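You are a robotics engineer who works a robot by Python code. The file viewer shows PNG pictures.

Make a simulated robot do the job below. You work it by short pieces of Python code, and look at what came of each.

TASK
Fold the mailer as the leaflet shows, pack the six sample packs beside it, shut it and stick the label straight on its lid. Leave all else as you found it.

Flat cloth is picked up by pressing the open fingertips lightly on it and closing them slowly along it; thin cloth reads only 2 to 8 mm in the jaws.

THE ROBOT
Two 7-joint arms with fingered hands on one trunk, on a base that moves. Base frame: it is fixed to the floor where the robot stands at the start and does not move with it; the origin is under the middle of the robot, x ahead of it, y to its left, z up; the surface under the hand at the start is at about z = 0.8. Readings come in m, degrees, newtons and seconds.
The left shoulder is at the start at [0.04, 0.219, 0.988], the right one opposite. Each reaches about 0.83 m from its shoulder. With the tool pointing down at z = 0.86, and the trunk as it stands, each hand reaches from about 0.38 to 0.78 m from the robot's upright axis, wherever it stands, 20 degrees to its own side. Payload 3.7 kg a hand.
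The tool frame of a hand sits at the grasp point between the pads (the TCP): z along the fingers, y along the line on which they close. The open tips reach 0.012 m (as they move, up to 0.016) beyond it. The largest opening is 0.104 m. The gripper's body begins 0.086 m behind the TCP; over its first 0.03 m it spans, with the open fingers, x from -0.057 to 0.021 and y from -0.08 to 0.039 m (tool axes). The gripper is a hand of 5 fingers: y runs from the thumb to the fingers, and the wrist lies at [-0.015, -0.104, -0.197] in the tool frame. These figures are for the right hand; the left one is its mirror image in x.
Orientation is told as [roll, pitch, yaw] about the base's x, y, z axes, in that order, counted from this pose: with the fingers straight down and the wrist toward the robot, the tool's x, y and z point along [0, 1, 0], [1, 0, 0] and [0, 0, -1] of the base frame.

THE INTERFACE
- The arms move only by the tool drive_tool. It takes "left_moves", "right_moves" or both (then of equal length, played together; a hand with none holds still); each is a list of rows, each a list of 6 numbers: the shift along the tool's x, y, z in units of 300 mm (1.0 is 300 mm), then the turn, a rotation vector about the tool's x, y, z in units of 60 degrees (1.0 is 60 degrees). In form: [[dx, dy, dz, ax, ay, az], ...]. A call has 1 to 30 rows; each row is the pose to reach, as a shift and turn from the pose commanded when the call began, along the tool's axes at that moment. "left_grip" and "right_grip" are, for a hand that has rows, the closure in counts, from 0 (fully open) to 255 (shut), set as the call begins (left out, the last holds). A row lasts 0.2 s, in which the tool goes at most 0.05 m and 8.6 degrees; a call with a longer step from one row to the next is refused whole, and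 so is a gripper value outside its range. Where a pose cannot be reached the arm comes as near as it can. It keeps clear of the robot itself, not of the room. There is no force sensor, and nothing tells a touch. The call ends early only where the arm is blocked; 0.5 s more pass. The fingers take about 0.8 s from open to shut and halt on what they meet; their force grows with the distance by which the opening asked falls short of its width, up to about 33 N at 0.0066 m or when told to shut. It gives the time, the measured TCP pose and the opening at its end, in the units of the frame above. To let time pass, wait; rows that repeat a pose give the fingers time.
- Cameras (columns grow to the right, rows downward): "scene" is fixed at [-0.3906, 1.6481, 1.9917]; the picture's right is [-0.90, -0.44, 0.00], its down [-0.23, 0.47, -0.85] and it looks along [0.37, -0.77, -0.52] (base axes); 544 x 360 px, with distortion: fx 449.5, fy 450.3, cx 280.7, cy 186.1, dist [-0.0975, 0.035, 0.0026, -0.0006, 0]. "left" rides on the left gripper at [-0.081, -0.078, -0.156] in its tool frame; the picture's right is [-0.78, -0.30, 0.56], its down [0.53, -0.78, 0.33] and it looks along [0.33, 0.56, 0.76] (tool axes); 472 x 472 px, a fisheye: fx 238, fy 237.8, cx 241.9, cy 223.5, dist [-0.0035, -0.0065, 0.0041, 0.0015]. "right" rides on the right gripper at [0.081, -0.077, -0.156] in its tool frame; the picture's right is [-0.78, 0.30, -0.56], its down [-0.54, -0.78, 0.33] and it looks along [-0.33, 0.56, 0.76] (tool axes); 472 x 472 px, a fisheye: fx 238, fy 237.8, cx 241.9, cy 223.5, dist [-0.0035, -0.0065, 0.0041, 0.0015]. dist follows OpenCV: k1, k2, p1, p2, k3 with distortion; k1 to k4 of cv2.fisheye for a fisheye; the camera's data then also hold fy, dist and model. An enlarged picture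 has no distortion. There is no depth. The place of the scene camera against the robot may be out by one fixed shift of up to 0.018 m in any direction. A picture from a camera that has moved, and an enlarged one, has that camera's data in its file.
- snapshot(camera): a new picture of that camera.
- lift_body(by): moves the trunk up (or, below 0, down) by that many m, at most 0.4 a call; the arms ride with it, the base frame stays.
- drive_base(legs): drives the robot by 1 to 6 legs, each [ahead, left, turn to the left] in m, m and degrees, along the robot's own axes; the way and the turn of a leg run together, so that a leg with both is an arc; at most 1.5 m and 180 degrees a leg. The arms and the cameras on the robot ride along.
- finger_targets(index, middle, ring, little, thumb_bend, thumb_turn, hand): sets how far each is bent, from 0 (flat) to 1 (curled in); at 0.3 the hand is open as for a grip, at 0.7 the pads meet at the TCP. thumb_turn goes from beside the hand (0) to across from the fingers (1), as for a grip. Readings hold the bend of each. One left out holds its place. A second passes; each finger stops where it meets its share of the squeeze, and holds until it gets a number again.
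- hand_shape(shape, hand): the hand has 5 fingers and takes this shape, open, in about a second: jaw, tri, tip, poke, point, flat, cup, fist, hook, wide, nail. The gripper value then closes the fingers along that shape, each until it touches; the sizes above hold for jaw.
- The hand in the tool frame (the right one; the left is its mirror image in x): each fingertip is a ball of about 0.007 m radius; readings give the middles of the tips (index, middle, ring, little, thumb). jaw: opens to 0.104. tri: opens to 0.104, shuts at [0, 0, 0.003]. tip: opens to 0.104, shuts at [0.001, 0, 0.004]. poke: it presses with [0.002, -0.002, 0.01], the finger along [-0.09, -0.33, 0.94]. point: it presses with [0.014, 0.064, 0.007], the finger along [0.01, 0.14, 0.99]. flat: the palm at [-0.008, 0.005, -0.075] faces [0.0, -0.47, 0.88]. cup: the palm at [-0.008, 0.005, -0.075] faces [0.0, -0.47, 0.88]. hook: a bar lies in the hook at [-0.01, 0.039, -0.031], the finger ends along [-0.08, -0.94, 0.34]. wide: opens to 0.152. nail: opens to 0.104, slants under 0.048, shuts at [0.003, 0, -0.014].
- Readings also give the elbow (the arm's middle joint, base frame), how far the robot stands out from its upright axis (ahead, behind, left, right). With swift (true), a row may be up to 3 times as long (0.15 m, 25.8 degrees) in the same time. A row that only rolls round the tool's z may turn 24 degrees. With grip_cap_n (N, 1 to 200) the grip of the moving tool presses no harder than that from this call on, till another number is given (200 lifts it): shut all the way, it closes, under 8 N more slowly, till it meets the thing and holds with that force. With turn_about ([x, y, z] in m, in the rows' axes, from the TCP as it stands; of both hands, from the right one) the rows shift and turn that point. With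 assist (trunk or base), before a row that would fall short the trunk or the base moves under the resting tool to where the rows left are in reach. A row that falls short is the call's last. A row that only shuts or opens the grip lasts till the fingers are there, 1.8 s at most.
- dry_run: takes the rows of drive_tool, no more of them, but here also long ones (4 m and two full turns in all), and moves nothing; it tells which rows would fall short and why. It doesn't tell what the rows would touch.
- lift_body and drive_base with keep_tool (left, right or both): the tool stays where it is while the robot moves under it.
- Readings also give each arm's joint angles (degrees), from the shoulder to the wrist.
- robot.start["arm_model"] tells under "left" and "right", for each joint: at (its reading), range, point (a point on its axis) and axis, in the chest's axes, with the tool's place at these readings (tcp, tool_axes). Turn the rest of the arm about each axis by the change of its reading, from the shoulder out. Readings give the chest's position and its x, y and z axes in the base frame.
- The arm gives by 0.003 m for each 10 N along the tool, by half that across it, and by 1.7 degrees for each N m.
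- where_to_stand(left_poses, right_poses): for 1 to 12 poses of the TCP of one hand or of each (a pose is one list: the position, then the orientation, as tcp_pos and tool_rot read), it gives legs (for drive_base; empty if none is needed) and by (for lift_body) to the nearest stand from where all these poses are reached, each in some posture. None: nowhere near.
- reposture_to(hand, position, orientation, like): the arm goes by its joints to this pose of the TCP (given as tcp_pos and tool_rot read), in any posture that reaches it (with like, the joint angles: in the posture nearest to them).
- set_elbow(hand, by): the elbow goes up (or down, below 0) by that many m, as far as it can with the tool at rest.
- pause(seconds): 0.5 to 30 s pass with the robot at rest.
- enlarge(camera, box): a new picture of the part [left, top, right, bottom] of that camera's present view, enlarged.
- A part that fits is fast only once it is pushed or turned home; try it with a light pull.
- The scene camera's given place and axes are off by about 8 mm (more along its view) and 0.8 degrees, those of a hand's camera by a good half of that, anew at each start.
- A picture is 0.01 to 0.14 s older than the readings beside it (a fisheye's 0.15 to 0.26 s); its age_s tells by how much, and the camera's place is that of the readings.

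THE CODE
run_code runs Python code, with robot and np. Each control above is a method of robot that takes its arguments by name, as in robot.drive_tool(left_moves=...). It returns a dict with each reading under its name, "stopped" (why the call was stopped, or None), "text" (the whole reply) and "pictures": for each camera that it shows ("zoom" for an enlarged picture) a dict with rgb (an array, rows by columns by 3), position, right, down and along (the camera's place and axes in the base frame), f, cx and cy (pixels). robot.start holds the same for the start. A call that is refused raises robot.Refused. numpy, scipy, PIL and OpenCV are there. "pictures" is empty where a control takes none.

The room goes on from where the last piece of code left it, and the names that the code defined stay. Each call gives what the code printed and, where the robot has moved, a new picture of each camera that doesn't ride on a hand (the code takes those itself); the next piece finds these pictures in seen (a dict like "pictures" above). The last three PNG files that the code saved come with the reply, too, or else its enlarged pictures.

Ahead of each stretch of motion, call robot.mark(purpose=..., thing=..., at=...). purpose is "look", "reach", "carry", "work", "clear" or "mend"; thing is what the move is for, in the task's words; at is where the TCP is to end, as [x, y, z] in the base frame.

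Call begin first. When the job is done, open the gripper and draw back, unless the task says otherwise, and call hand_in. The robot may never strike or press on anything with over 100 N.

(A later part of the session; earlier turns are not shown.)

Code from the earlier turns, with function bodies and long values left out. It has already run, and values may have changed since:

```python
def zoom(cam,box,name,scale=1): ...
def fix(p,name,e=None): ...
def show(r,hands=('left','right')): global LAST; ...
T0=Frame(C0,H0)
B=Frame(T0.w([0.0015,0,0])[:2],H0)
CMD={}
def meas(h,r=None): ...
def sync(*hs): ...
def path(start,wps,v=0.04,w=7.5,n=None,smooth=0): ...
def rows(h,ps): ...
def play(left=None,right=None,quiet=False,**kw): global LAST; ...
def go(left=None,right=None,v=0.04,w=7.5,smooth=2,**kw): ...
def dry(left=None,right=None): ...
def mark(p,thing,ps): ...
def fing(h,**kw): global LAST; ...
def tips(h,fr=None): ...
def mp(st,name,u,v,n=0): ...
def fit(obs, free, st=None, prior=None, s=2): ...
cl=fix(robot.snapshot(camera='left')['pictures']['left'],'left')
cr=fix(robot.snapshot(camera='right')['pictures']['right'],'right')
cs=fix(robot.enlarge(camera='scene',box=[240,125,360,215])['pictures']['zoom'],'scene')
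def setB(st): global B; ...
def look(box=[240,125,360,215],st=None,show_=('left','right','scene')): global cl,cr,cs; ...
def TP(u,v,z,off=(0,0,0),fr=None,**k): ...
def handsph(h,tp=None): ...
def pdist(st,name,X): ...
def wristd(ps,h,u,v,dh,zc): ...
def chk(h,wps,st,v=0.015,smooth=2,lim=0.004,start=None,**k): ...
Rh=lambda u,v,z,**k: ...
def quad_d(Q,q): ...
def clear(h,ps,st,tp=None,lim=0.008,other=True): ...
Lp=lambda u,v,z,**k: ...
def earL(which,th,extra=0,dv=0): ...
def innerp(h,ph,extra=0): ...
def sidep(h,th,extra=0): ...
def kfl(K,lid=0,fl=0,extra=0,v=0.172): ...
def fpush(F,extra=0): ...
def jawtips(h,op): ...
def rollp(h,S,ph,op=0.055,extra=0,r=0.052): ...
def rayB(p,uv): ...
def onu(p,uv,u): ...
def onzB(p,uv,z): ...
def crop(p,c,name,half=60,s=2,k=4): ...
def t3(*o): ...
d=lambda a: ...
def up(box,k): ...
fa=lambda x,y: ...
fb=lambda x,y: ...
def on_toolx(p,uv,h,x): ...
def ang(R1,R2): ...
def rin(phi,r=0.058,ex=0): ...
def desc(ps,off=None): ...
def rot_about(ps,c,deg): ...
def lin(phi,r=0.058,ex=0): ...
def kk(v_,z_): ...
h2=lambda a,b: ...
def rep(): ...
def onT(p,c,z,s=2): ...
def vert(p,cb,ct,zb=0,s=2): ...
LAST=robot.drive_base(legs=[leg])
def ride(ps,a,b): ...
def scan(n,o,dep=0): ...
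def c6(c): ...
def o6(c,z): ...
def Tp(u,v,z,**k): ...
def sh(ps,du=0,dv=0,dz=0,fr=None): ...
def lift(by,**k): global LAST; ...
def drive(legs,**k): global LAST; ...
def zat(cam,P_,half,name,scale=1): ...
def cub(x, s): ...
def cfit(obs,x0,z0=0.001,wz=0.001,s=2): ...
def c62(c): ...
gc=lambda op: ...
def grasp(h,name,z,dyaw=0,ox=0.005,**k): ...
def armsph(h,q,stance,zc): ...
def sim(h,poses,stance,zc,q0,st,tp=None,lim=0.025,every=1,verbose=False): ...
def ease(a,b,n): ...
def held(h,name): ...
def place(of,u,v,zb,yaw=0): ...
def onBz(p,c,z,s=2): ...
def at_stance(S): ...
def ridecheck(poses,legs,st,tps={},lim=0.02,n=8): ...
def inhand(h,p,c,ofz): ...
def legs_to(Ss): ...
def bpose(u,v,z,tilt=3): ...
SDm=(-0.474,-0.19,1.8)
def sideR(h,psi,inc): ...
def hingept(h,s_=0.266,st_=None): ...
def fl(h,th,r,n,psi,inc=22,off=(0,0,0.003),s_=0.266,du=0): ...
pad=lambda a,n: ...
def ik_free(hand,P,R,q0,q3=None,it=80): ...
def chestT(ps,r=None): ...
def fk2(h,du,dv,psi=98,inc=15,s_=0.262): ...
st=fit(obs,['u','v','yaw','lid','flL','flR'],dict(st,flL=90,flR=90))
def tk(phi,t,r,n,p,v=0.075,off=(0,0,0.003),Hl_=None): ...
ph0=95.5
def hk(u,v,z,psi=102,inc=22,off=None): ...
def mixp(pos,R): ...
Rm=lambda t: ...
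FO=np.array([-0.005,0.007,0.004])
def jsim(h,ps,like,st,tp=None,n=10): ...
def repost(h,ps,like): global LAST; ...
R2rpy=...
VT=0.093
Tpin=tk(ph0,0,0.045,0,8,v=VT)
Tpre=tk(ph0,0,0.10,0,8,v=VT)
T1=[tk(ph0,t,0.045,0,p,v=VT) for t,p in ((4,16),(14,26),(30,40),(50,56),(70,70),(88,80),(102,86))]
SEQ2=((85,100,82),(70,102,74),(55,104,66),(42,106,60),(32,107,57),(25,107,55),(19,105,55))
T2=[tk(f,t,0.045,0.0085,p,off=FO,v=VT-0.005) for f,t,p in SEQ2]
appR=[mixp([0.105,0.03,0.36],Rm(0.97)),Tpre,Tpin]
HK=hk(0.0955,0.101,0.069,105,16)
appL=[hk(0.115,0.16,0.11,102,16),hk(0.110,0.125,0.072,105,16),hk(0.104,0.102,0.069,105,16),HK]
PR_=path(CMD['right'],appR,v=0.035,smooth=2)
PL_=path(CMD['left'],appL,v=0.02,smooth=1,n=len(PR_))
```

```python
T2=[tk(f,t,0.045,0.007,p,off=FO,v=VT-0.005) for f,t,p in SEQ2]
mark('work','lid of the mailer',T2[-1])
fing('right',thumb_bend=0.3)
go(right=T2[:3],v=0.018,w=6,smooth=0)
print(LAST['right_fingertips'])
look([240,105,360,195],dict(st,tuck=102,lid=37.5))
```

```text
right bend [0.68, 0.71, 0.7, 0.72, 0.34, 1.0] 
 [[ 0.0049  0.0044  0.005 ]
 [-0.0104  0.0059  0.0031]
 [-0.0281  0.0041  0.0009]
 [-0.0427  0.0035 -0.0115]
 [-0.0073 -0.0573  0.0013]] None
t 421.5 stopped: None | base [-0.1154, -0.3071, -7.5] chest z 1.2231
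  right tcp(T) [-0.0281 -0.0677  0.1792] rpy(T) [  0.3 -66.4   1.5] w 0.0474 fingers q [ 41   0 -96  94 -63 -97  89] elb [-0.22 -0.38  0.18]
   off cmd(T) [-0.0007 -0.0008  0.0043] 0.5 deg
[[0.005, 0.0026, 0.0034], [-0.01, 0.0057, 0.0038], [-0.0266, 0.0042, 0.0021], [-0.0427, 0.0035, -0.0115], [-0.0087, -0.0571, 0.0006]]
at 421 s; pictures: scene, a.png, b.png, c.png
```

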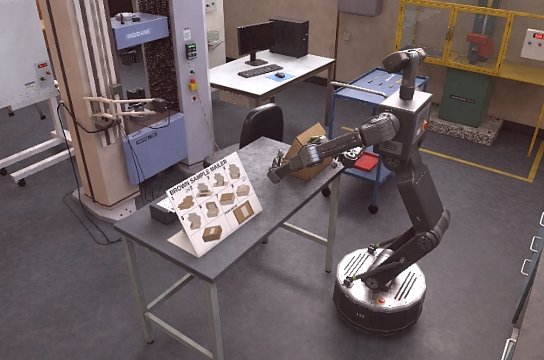

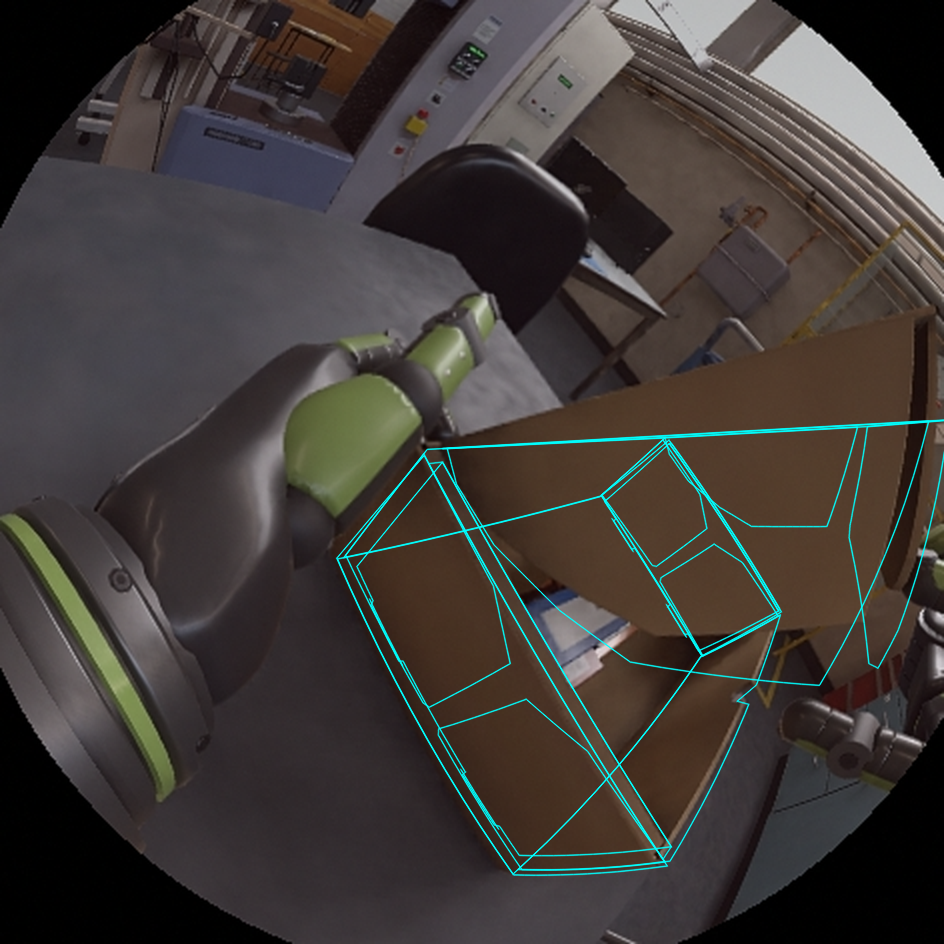

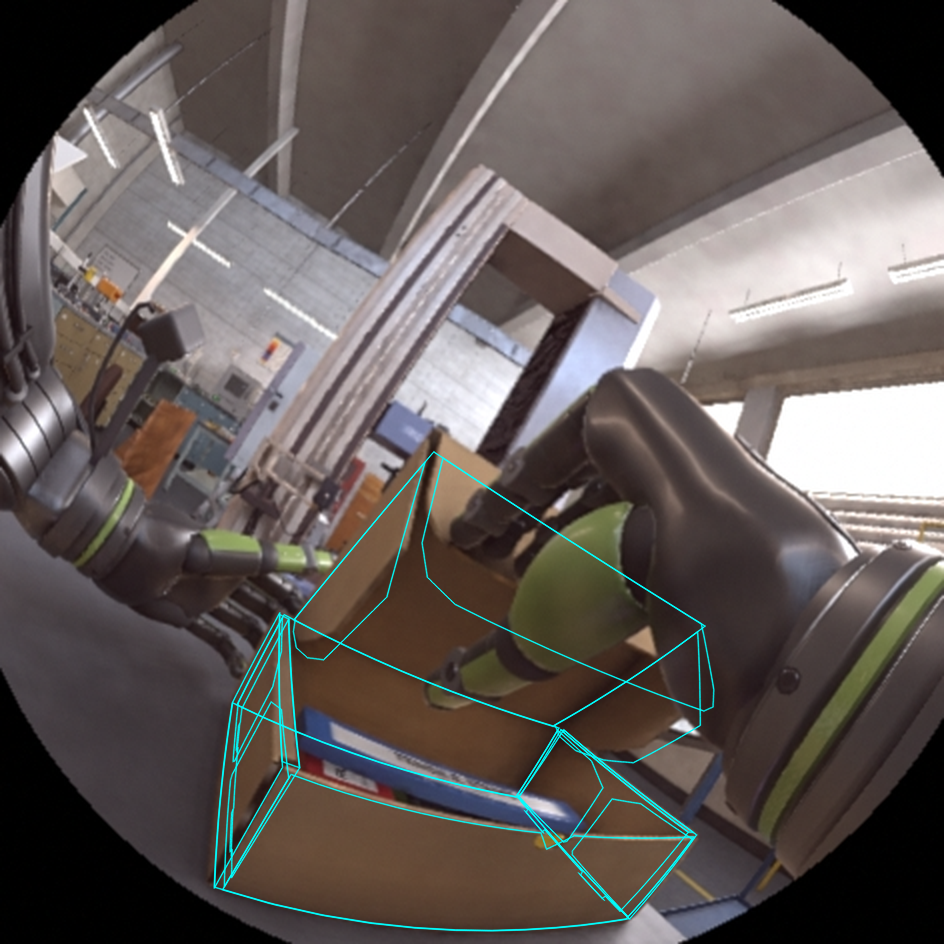

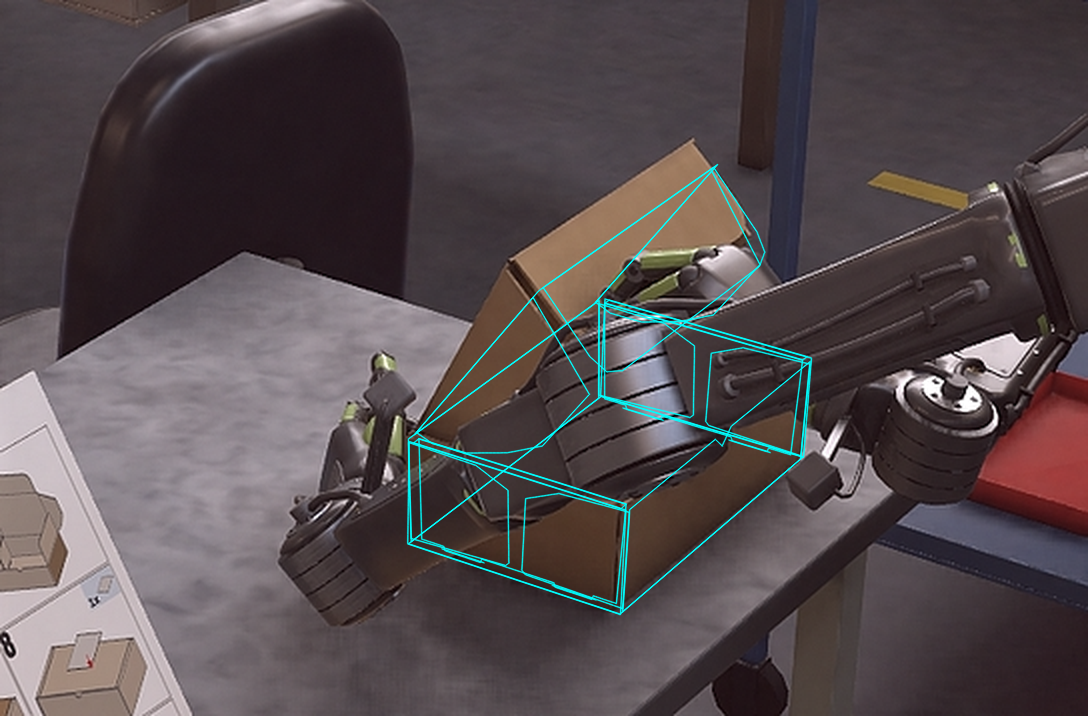

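```python
obs=[(cl,(930,310),'lid',0.319,0.118),(cl,(657,636),'flL',0.23,0.186),(cr,(437,432),'lid',0.319,0.118),(cs,(511,259),'lid',0.319,0.118),(cs,(693,139),'lid',0.319,-0.118),(cl,(897,590),'tuck',0.3915,0.093),
(cl,(661,858),'SL',-0.0825,0.207),(cl,(779,611),'SR',-0.0825,-0.207),(cs,(626,501),'SL',-0.0825,0.207),(cs,(810,357),'SR',-0.0825,-0.207),(cr,(694,834),'SR',-0.0825,-0.207),(cl,(423,440),'SL',0.0825,0.207)]
stx=fit(obs,['u','v','yaw','lid','tuck'],dict(st,tuck=100,lid=28))
Hc=mp(stx,'tuck',0.319,0.09); dt=mp(stx,'tuck',0.419,0.09)-Hc; dt/=np.linalg.norm(dt)
P,R=meas('right')
for t in LAST['right_fingertips'][:4]:
    X=P+R@np.array(t); print('r %.4f'%((X-Hc)@dt),'dist',pdist(stx,'tuck',X[None]).round(4))
z1=zat('right',B.w([-0.04,0.09,0.185]),40,'z1.png',2); z2=zat('left',B.w([0.07,0.12,0.085]),40,'z2.png',2); z3=zat('right',B.w([0.06,-0.118,0.09]),40,'z3.png',2)
```

```text
{'u': '0.0244+-0.0004', 'v': '-0.1604+-0.0005', 'yaw': '1.3+-0.2', 'lid': '29.2+-0.2', 'tuck': '103.2+-0.9'}
res mm [0.9 3.5 1.3 2.9 0.9 0.7 1.5 1.6 4.6 0.6 1.4 3.3]
r 0.0722 dist [0.0065]
r 0.0692 dist [0.0071]
r 0.0712 dist [0.0079]
r 0.0779 dist [0.0203]
5.57 times; it has an f, cx and cy of its own (472, 472, 3)
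5.74 times; it has an f, cx and cy of its own (472, 472, 3)
3.54 times; it has an f, cx and cy of its own (472, 472, 3)
at 421 s; pictures: z1.png, z2.png, z3.png
```

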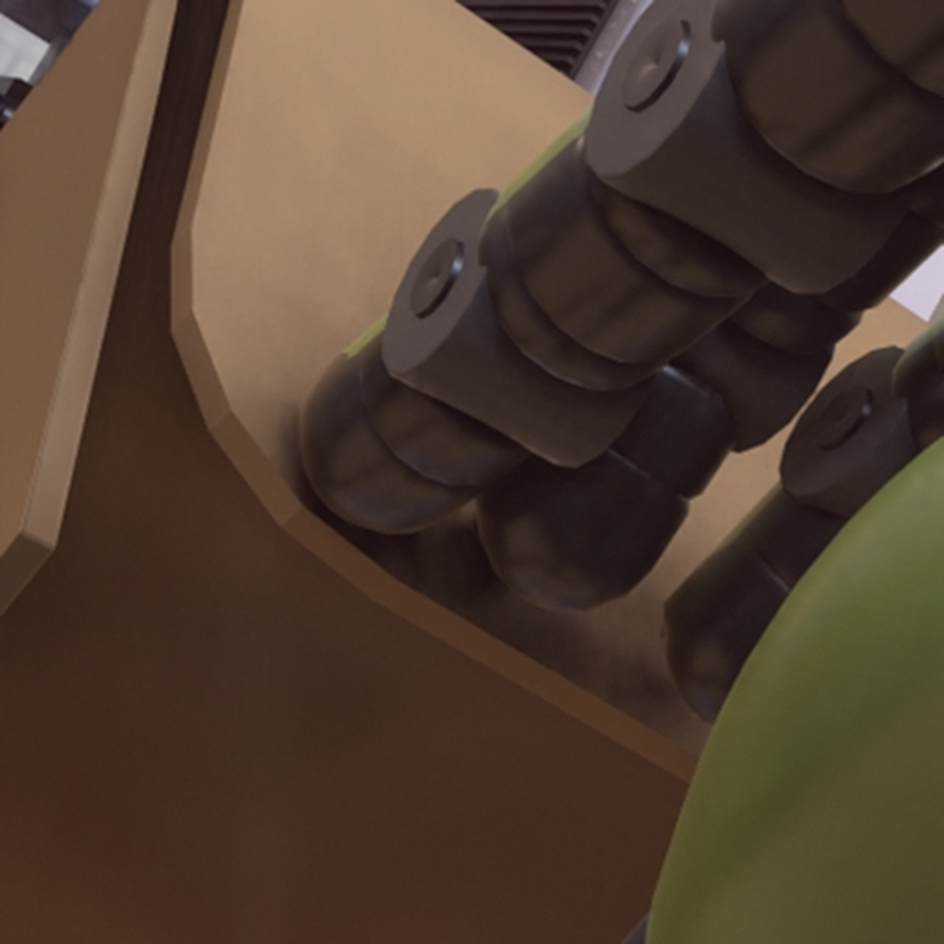

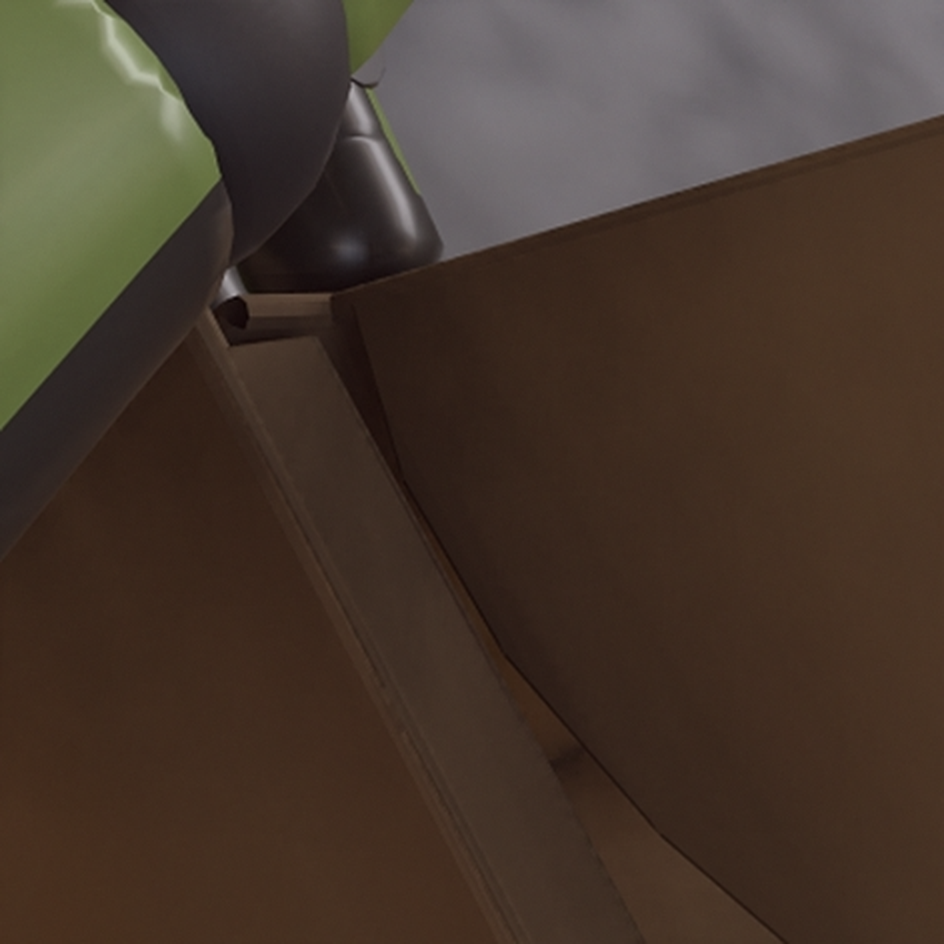

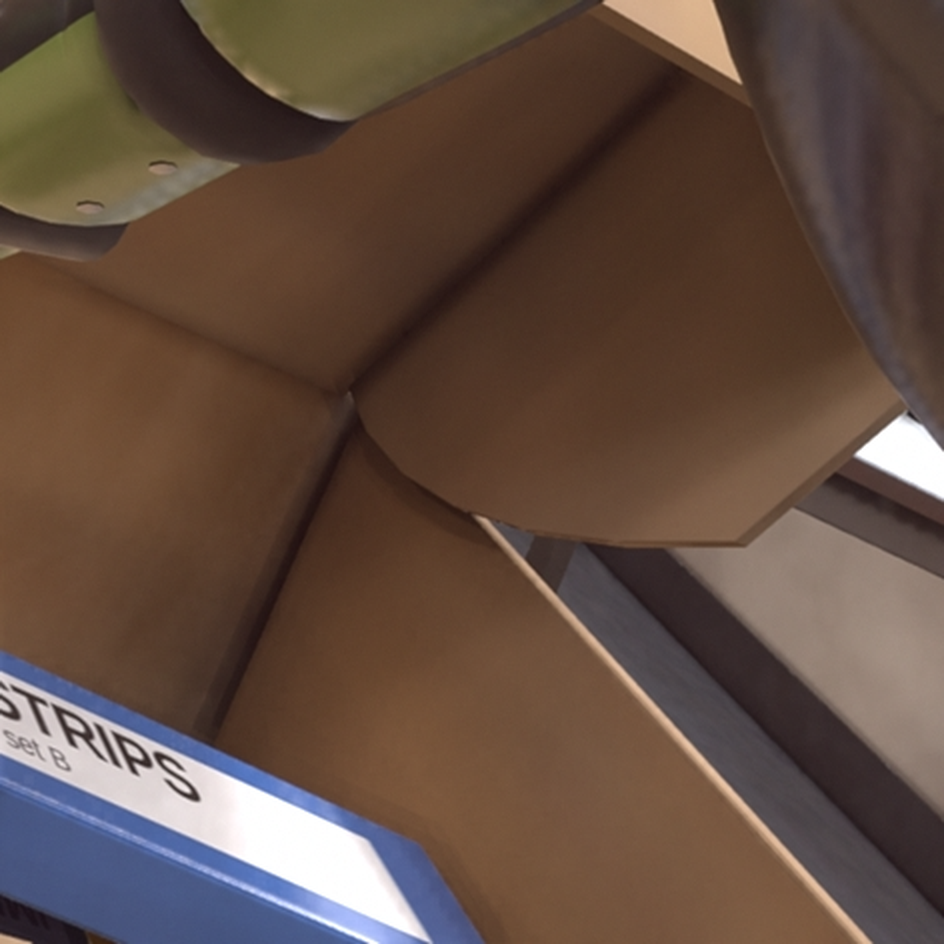

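```python
st=dict(stx); setB(st); Hl=B.l(mp(st,'K',0.1595,0)); print(Hl)
OP=0.05; THo=np.array([0,-(OP/2+0.0075),0.002])
def hold(phi,t=106,r=0.04,beta=49,back=0,v=VT):
    p=tk(phi,t,r,0.0085,beta-phi,v=v,off=THo); return (p[0]-back*p[1][:,2],p[1])
rg=[TP(-0.068,VT,0.20,off=THo,pitch=50),TP(-0.062,VT,0.265,off=THo,pitch=22),hold(66,back=0.055),hold(66,back=0.02),hold(62,t=104)]
cl2=[hold(f,t) for f,t in ((52,105),(42,106),(33,107),(27,107))]
dry(right=rg+cl2+[hold(18,105)])
stR=dict(st,lid=20,tuck=69)
chk('right',rg[:3],stR,tp=jawtips('right',OP),lim=0.004)
for f,t in ((62,104),(42,106),(27,107),(18,105)): print(f,clear('right',hold(f,t),dict(st,lid=92.5-f,tuck=t),tp=jawtips('right',OP)))
```

```text
[0.0854 0.     0.0784]
every row is in reach
right fingertips at the last pose, as now bent (base frame): [[0.35, -0.255, 0.907], [0.351, -0.27, 0.908], [0.345, -0.287, 0.91], [0.335, -0.3, 0.921], [0.295, -0.26, 0.878]]
0 [-0.049  0.094  0.189] ['tuck~f1 -3']
1 [-0.049  0.094  0.203] ['tuck~f2 -5']
2 [-0.048  0.093  0.217] ['tuck~f1 -2']
62 ['lid~f1 -1', 'tuck~th -0']
42 ['lid~f1 -1', 'tuck~th -0']
27 ['lid~f1 -1', 'tuck~th -0']
18 ['F~th 4', 'lid~f1 -1', 'tuck~th -0']
at 421 s; pictures: scene
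```

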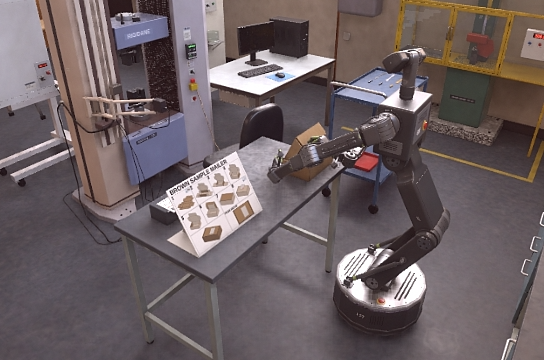

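```python
mark('mend','lid of the mailer',rg[-1])
go(right=rg[:4],v=0.022,w=8,smooth=1,right_grip=gc(OP),grip_cap_n=200)
print(LAST['right_fingertips'])
look([240,105,360,195],dict(st,lid=24,tuck=80))
```

```text
t 424.4 stopped: None | base [-0.1155, -0.3071, -7.6] chest z 1.2263
  right tcp(T) [ 0.043  -0.0664  0.2427] rpy(T) [-0.2 14.   1.6] w 0.0419 jaw q [  77   -8  -63   66   44 -100   62] elb [-0.12 -0.34  0.36]
   off cmd(T) [-0.0013  0.0006  0.0262] 3.0 deg
[[0.006, 0.0215, 0.0037], [-0.011, 0.0209, 0.0006], [-0.0268, 0.0244, -0.0009], [-0.0416, 0.0349, -0.0124], [-0.0003, -0.033, 0.0033]]
at 426 s; pictures: scene, a.png, b.png, c.png
```

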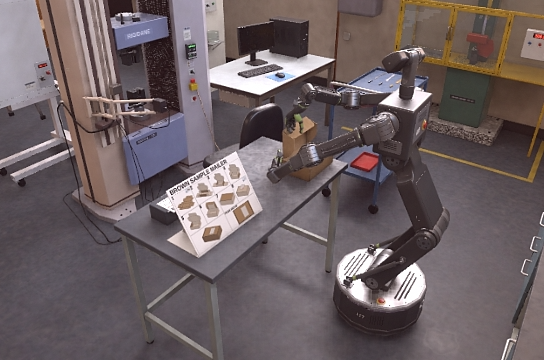

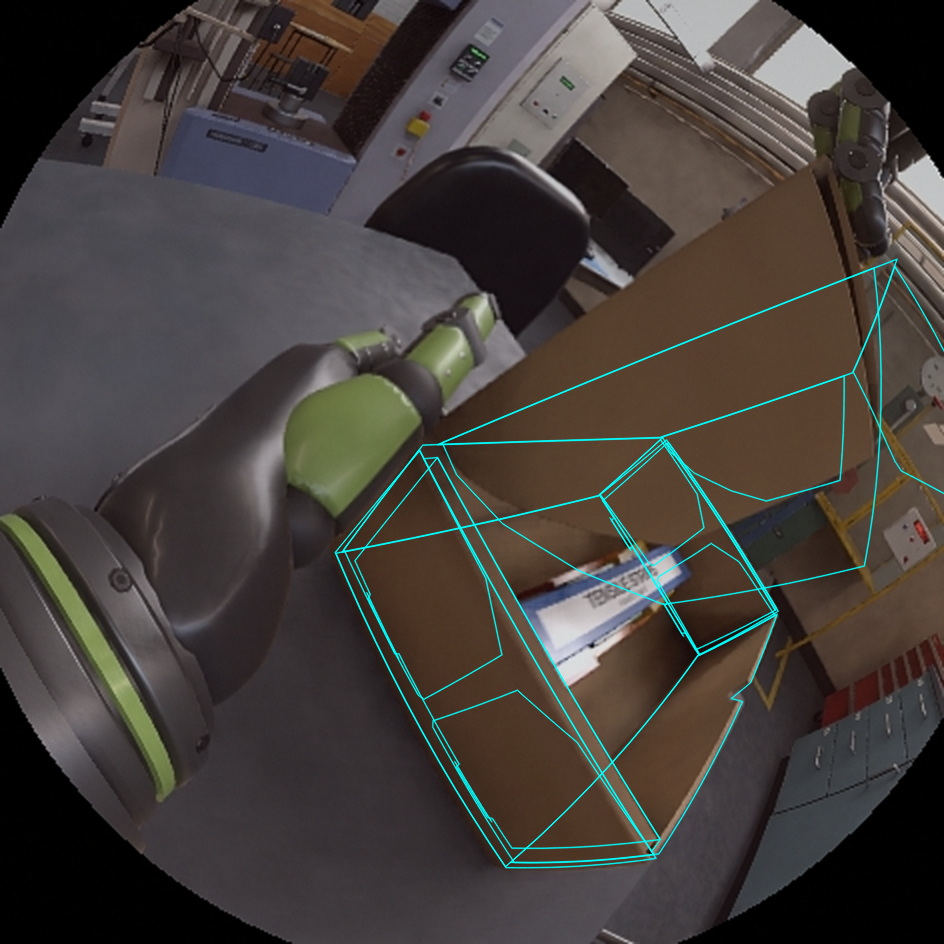

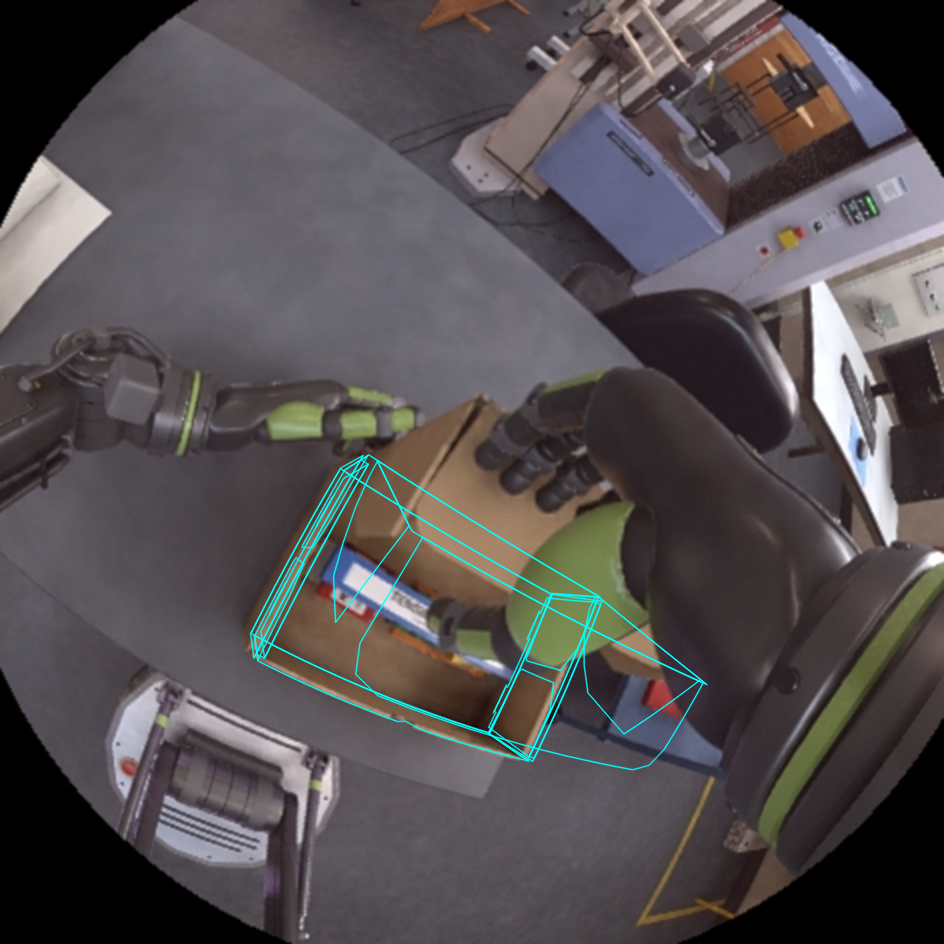

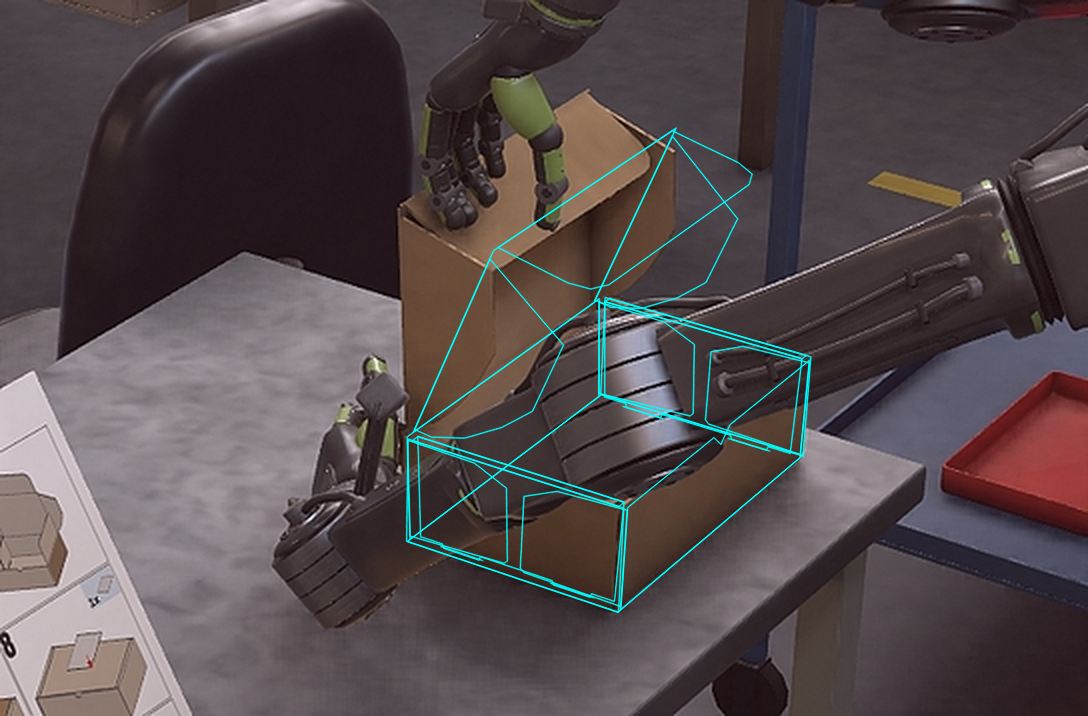

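```python
M=meas('right'); up=sh(M,0,0,0.045); up=(up[0],CMD['right'][1])
mark('mend','lid of the mailer',up)
play(right=path(CMD['right'],[up],n=3))
look([240,105,360,195],st if 0 else dict(st,lid=5,tuck=75))
print(((meas('left')[0]-CMD['left'][0])@B.R).round(4),tips('left').round(3))
```

```text
t 427.4 stopped: None | base [-0.1153, -0.307, -7.5] chest z 1.2295
  right tcp(T) [ 0.0439 -0.0633  0.3122] rpy(T) [-0.3 13.5  1.3] w 0.0434 jaw q [  89   -8  -67   66   56 -102   65] elb [-0.12 -0.34  0.43]
   off cmd(T) [0.0009 0.0031 0.0245] 3.5 deg
[0.0017 0.0023 0.0005] [[0.095 0.106 0.068]
 [0.099 0.105 0.048]
 [0.096 0.117 0.033]
 [0.092 0.137 0.019]
 [0.115 0.115 0.116]]
at 427 s; pictures: scene, a.png, b.png, c.png
```

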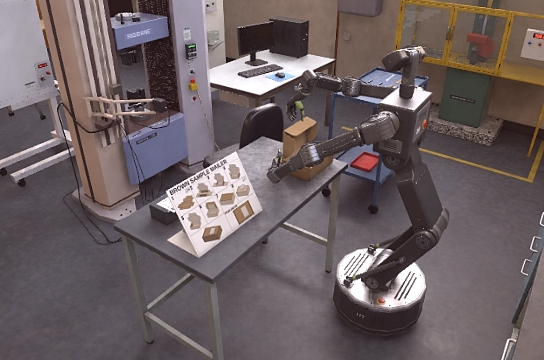

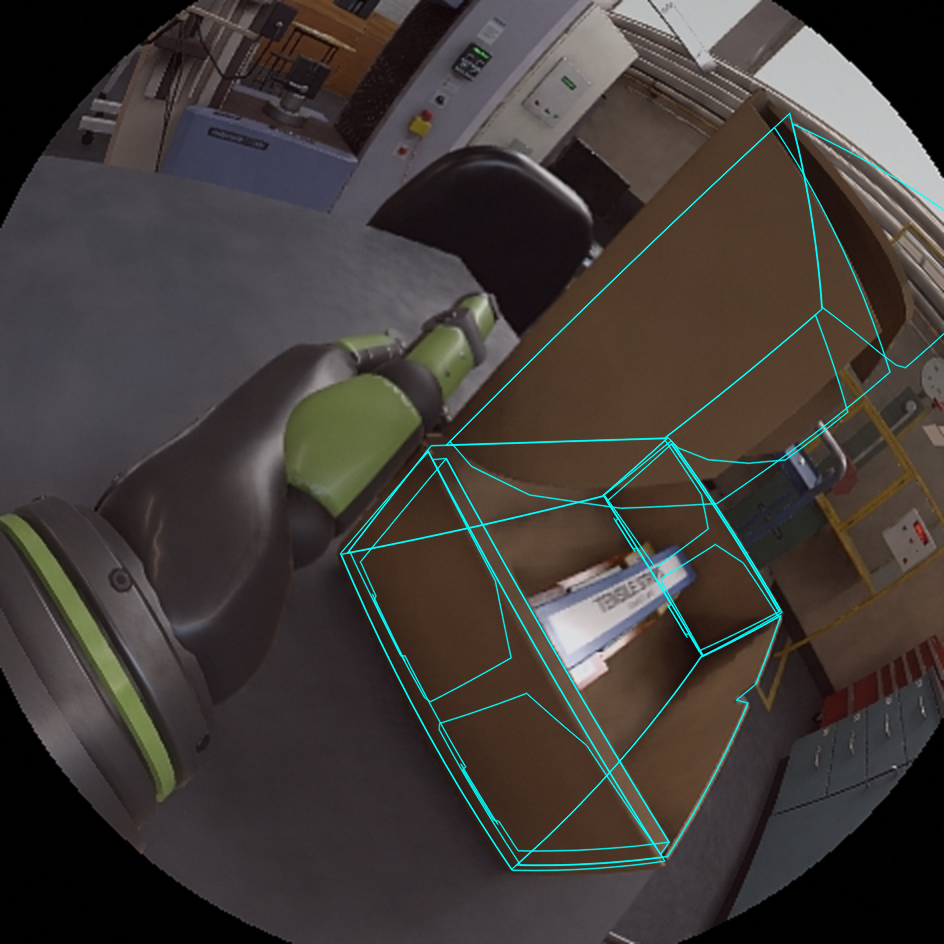

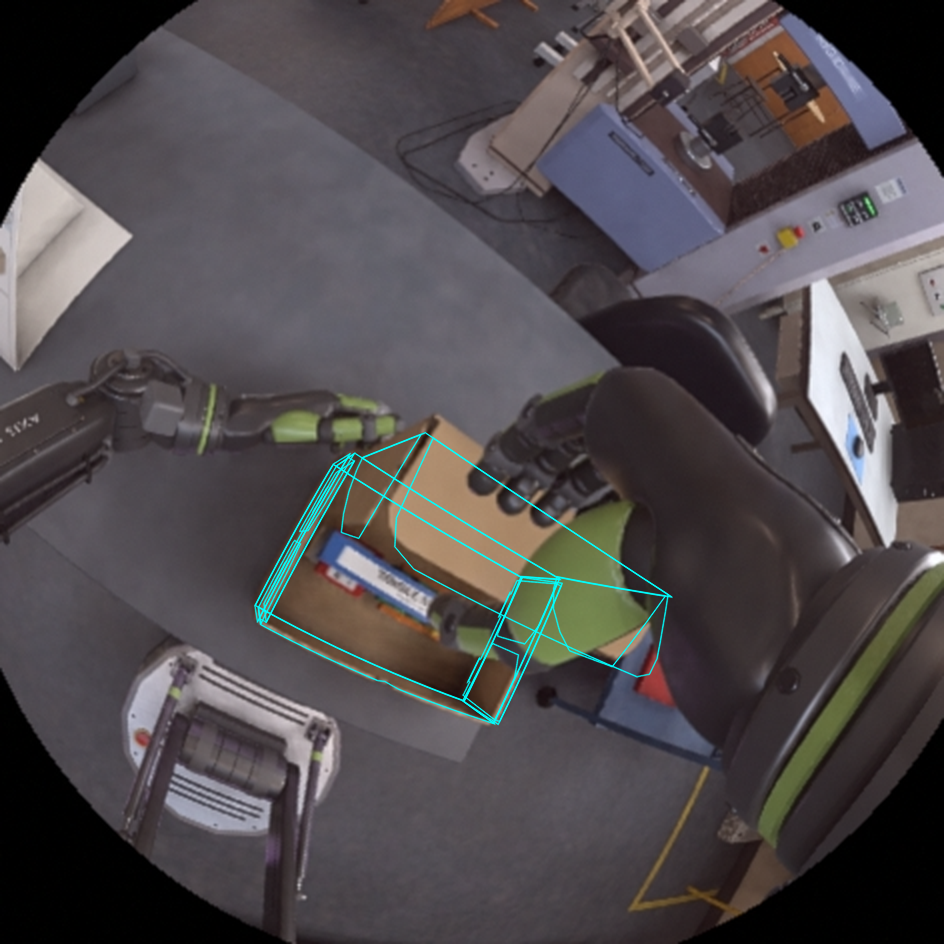

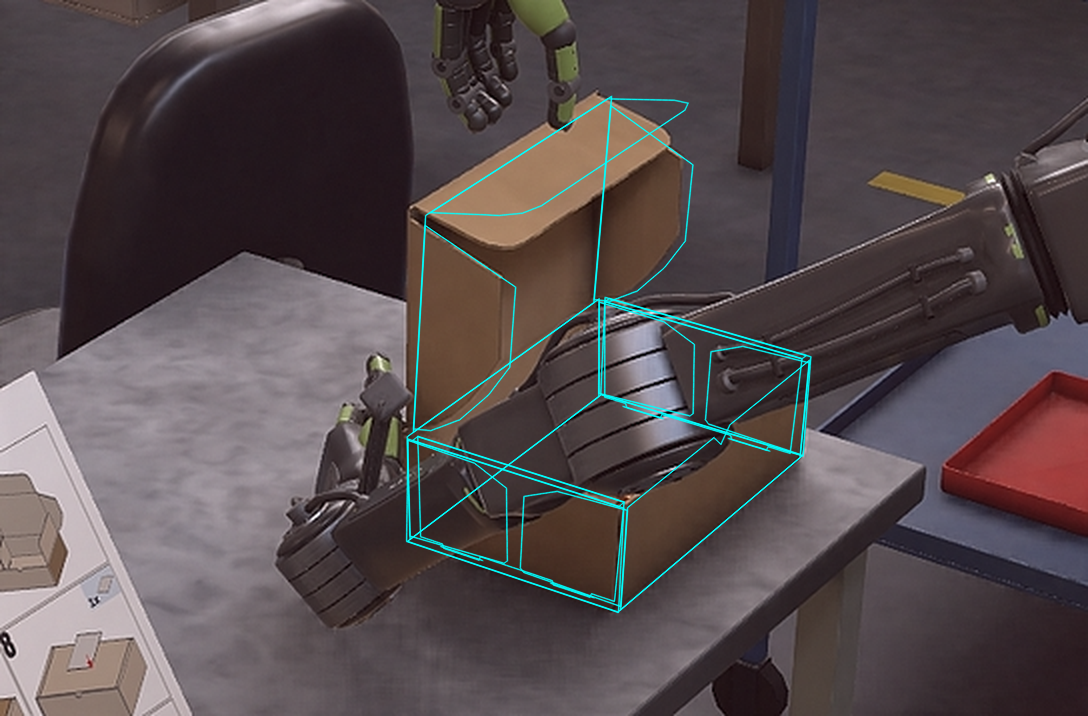

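```python
print(LAST['text'][:1500])
sync('right')
obs=[(cl,(755,90),'lid',0.319,0.118),(cr,(438,415),'lid',0.319,0.118),(cs,(411,208),'lid',0.319,0.118),(cs,(598,92),'lid',0.319,-0.118),(cs,(510,248),'tuck',0.3915,0.093),(cs,(668,143),'tuck',0.3915,-0.093),(cl,(903,318),'tuck',0.3915,0.093),
(cl,(666,859),'SL',-0.0825,0.207),(cl,(780,613),'SR',-0.0825,-0.207),(cs,(626,503),'SL',-0.0825,0.207),(cs,(810,357),'SR',-0.0825,-0.207),(cr,(497,723),'SR',-0.0825,-0.207),(cr,(260,624),'SL',-0.0825,0.207),(cl,(424,441),'SL',0.0825,0.207)]
stx=fit(obs,['u','v','yaw','lid','tuck'],dict(st,tuck=100,lid=0))
z1=zat('right',B.w([0.04,0.11,0.22]),45,'z1.png',2); z2=fix(zoom('scene',[280,120,320,146],'z2.png',2),'scene')
print(robot.dry_run(right_moves=rows('right',[rg[2],rg[3],rg[4]]))['text'])
```

```text
time_s: 427.4
left_tcp_pos: [0.455, -0.2661, 0.858]
left_tool_rot: [-74.1, 0.1, -22.4]
left_width: 0.0402
left_shape: hook
left_bend: [0.59, 0.53, 0.58, 0.67, 0.75, 0.13]
left_fingertips: [[-0.008, 0.033, -0.016], [0.0107, 0.0369, -0.0103], [0.0287, 0.0308, -0.0164], [0.0468, 0.0221, -0.0305], [-0.0501, 0.0495, -0.0417]]
left_joint angles: [62.2, 30.9, -110.5, 44.5, 24.8, 53.0, 127.5]
left_elbow: [0.2165, 0.0207, 1.0921]
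right_tcp_pos: [0.4163, -0.2655, 1.1142]
right_tool_rot: [-0.3, 13.5, -8.0]
right_width: 0.0434
right_shape: jaw
right_bend: [0.53, 0.54, 0.53, 0.53, 0.54, 1.0]
right_fingertips: [[0.0065, 0.0294, 0.0044], [-0.0114, 0.0285, 0.0034], [-0.0268, 0.03, -0.0003], [-0.042, 0.0316, -0.0111], [-0.0001, -0.0288, 0.0033]]
right_joint angles: [89.3, -7.5, -66.9, 65.5, 56.2, -101.9, 64.8]
right_elbow: [0.213, -0.5088, 1.2362]
right joints allow a turn about the tool's z of: [40.0, -100.0]
trunk travel left (down, up): [-0.463, 0.008]
robot x, y, heading: [-0.1153, -0.307, -7.5]
stands out: [0.646, 0.291, 0.438, 0.278]
chest position: [-0.1109, -0.305, 1.2295]
chest axes: [[0.9914, -0.1312, -0.0035], [0.1311, 0.9914, -0.0016], [0.0037, 0.0011, 1.0]]
{'u': '0.0250+-0.0004', 'v': '-0.1614+-0.0004', 'yaw': '1.1+-0.1', 'lid': '0.3+-0.2', 'tuck': '104.7+-0.5'}
res mm [0.8 0.9 2.1 1.7 7.7 3.5 1.2 0.9 1.5 3.3 0.9 1.6 3.  3.3]
4.82 times; it has an f, cx and cy of its own (472, 472, 3)
13.55 times; it has an f, cx and cy of its own (358, 544, 3)
every row is in reach
right fingertips at the last pose, as now bent (base frame): [[0.427, -0.265, 0.985], [0.425, -0.282, 0.986], [0.425, -0.298, 0.988], [0.427, -0.314, 1.0], [0.371, -0.263, 0.999]]
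at 427 s; pictures: scene, z1.png, z2.png
```

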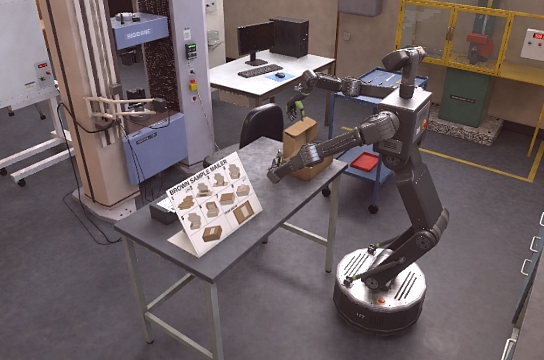

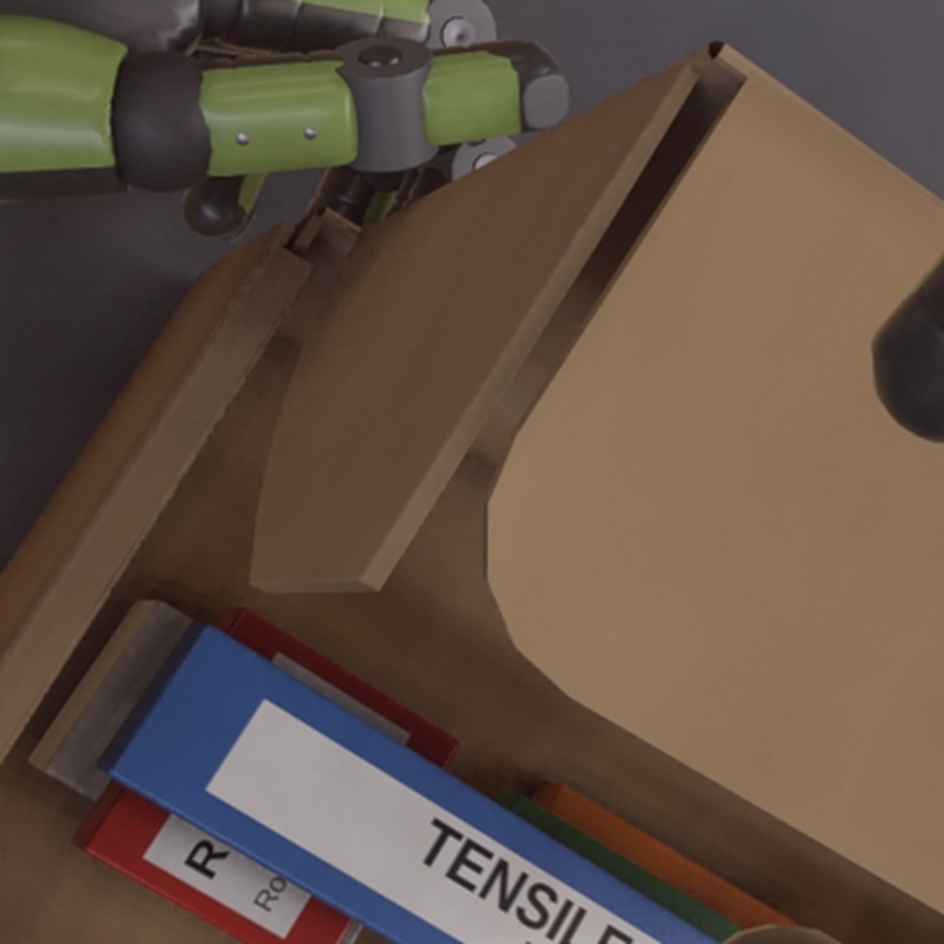

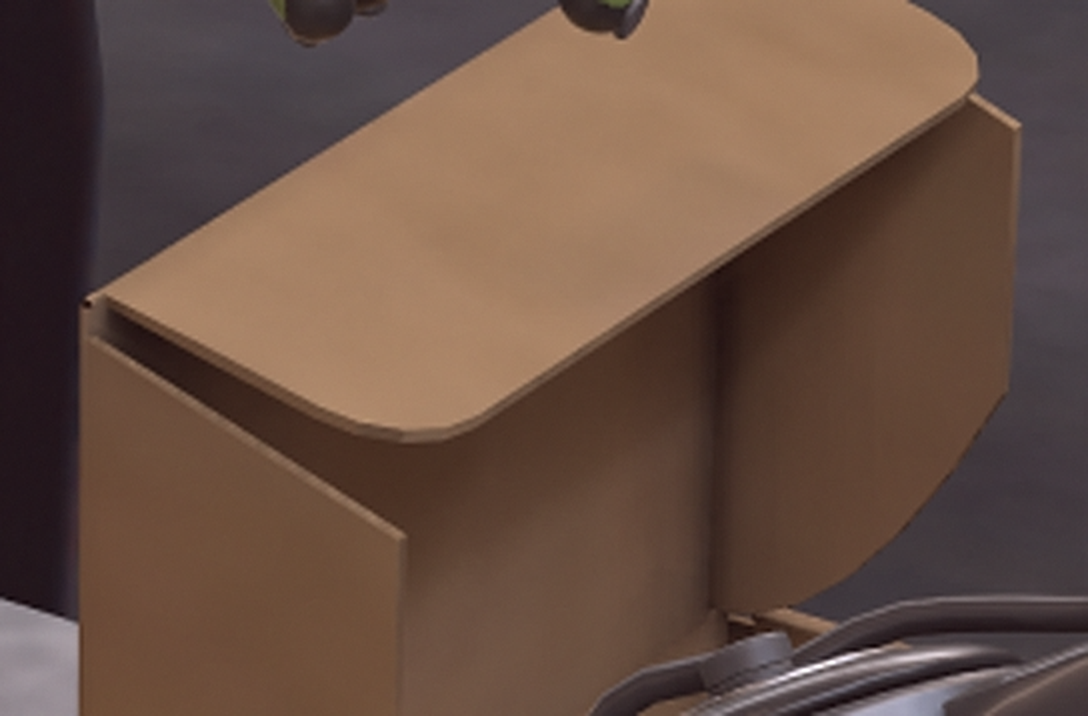

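```python
P_=path(T2[2],rg[:4],v=0.022,w=8,smooth=1); print(len(P_))
Bo=B
for p in P_: print(T0.l(p[0]).round(4),np.round(R2rpy(p[1]),1))
print('ended at',T0.l(M[0]).round(4),np.round(R2rpy(M[1]),1))
```

```text
12
[-0.0269 -0.0676  0.1966] [  0.  -59.2  -7.9]
[-0.0259 -0.0682  0.2176] [  0.  -52.2  -8. ]
[-0.0228 -0.0684  0.2362] [  0.  -44.4  -8. ]
[-0.0186 -0.0684  0.2517] [ -0.  -36.5  -8. ]
[-0.0138 -0.0683  0.266 ] [  0.  -28.6  -8. ]
[-0.0043 -0.0681  0.2688] [  0.  -20.7  -8. ]
[ 0.0052 -0.0679  0.2715] [  0.  -12.8  -8. ]
[ 0.018  -0.0676  0.2663] [-0. -5. -8.]
[ 0.0311 -0.0673  0.2604] [ 0.   2.9 -8. ]
[ 0.0432 -0.067   0.2515] [ 0.  10.8 -8. ]
[ 0.0506 -0.0668  0.2372] [ 0. 17. -8.]
[ 0.0442 -0.067   0.2165] [ 0. 17. -8.]
ended at [ 0.043  -0.0664  0.2427] [-0.2 14.  -7.7]
at 427 s; pictures: none, as the robot has not moved
```

```python
st=dict(stx); setB(st); Hl=B.l(mp(st,'K',0.1595,0)); ph0=92.2
VU=0.02
Up=tk(ph0,103,0.045,0,85,v=VU)
appR=[TP(-0.03,0.065,0.30,pitch=25),TP(-0.04,0.025,0.235,pitch=72),tk(ph0,103,0.095,0.0,85,v=VU),Up]
chk('right',appR,st,tp=jawtips('right',0.046),lim=0.008)
UN=[tk(ph0,t,0.045,0,p,v=VU) for t,p in ((92,74),(78,60),(64,46),(51,33),(40,22))]
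dry(right=path(CMD['right'],appR,v=0.035,smooth=2)+UN)
```

```text
every row is in reach
right fingertips at the last pose, as now bent (base frame): [[0.474, -0.347, 1.085], [0.471, -0.364, 1.086], [0.468, -0.379, 1.089], [0.464, -0.394, 1.101], [0.419, -0.345, 1.064]]
at 427 s; pictures: scene
```

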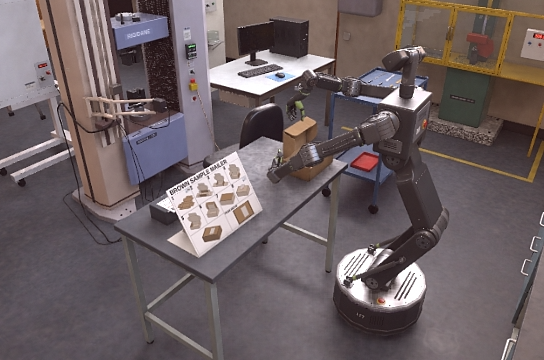

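```python
STD=set(LAST.keys())
_show=show
def show(r,hands=('left','right')):
    _show(r,hands)
    for l in r['text'].split('\n'):
        if l.split(':')[0] not in STD: print('NOTE',l)
mark('mend','front tuck of the lid',Up)
go(right=appR,v=0.03,w=7,smooth=2,right_grip=gc(0.048))
look([240,105,360,195],st,show_=('left','scene'))
```

```text
t 431.6 stopped: None | base [-0.1153, -0.307, -7.5] chest z 1.2246
  right tcp(T) [ 0.066  -0.1423  0.2297] rpy(T) [ -1.6 -85.    2.4] w 0.0471 jaw q [ 52  11 -98  88 -70 -94 105] elb [-0.18 -0.44  0.23]
   off cmd(T) [-0.0029 -0.0017  0.0001] 0.3 deg
at 432 s; pictures: scene, a.png, c.png
```

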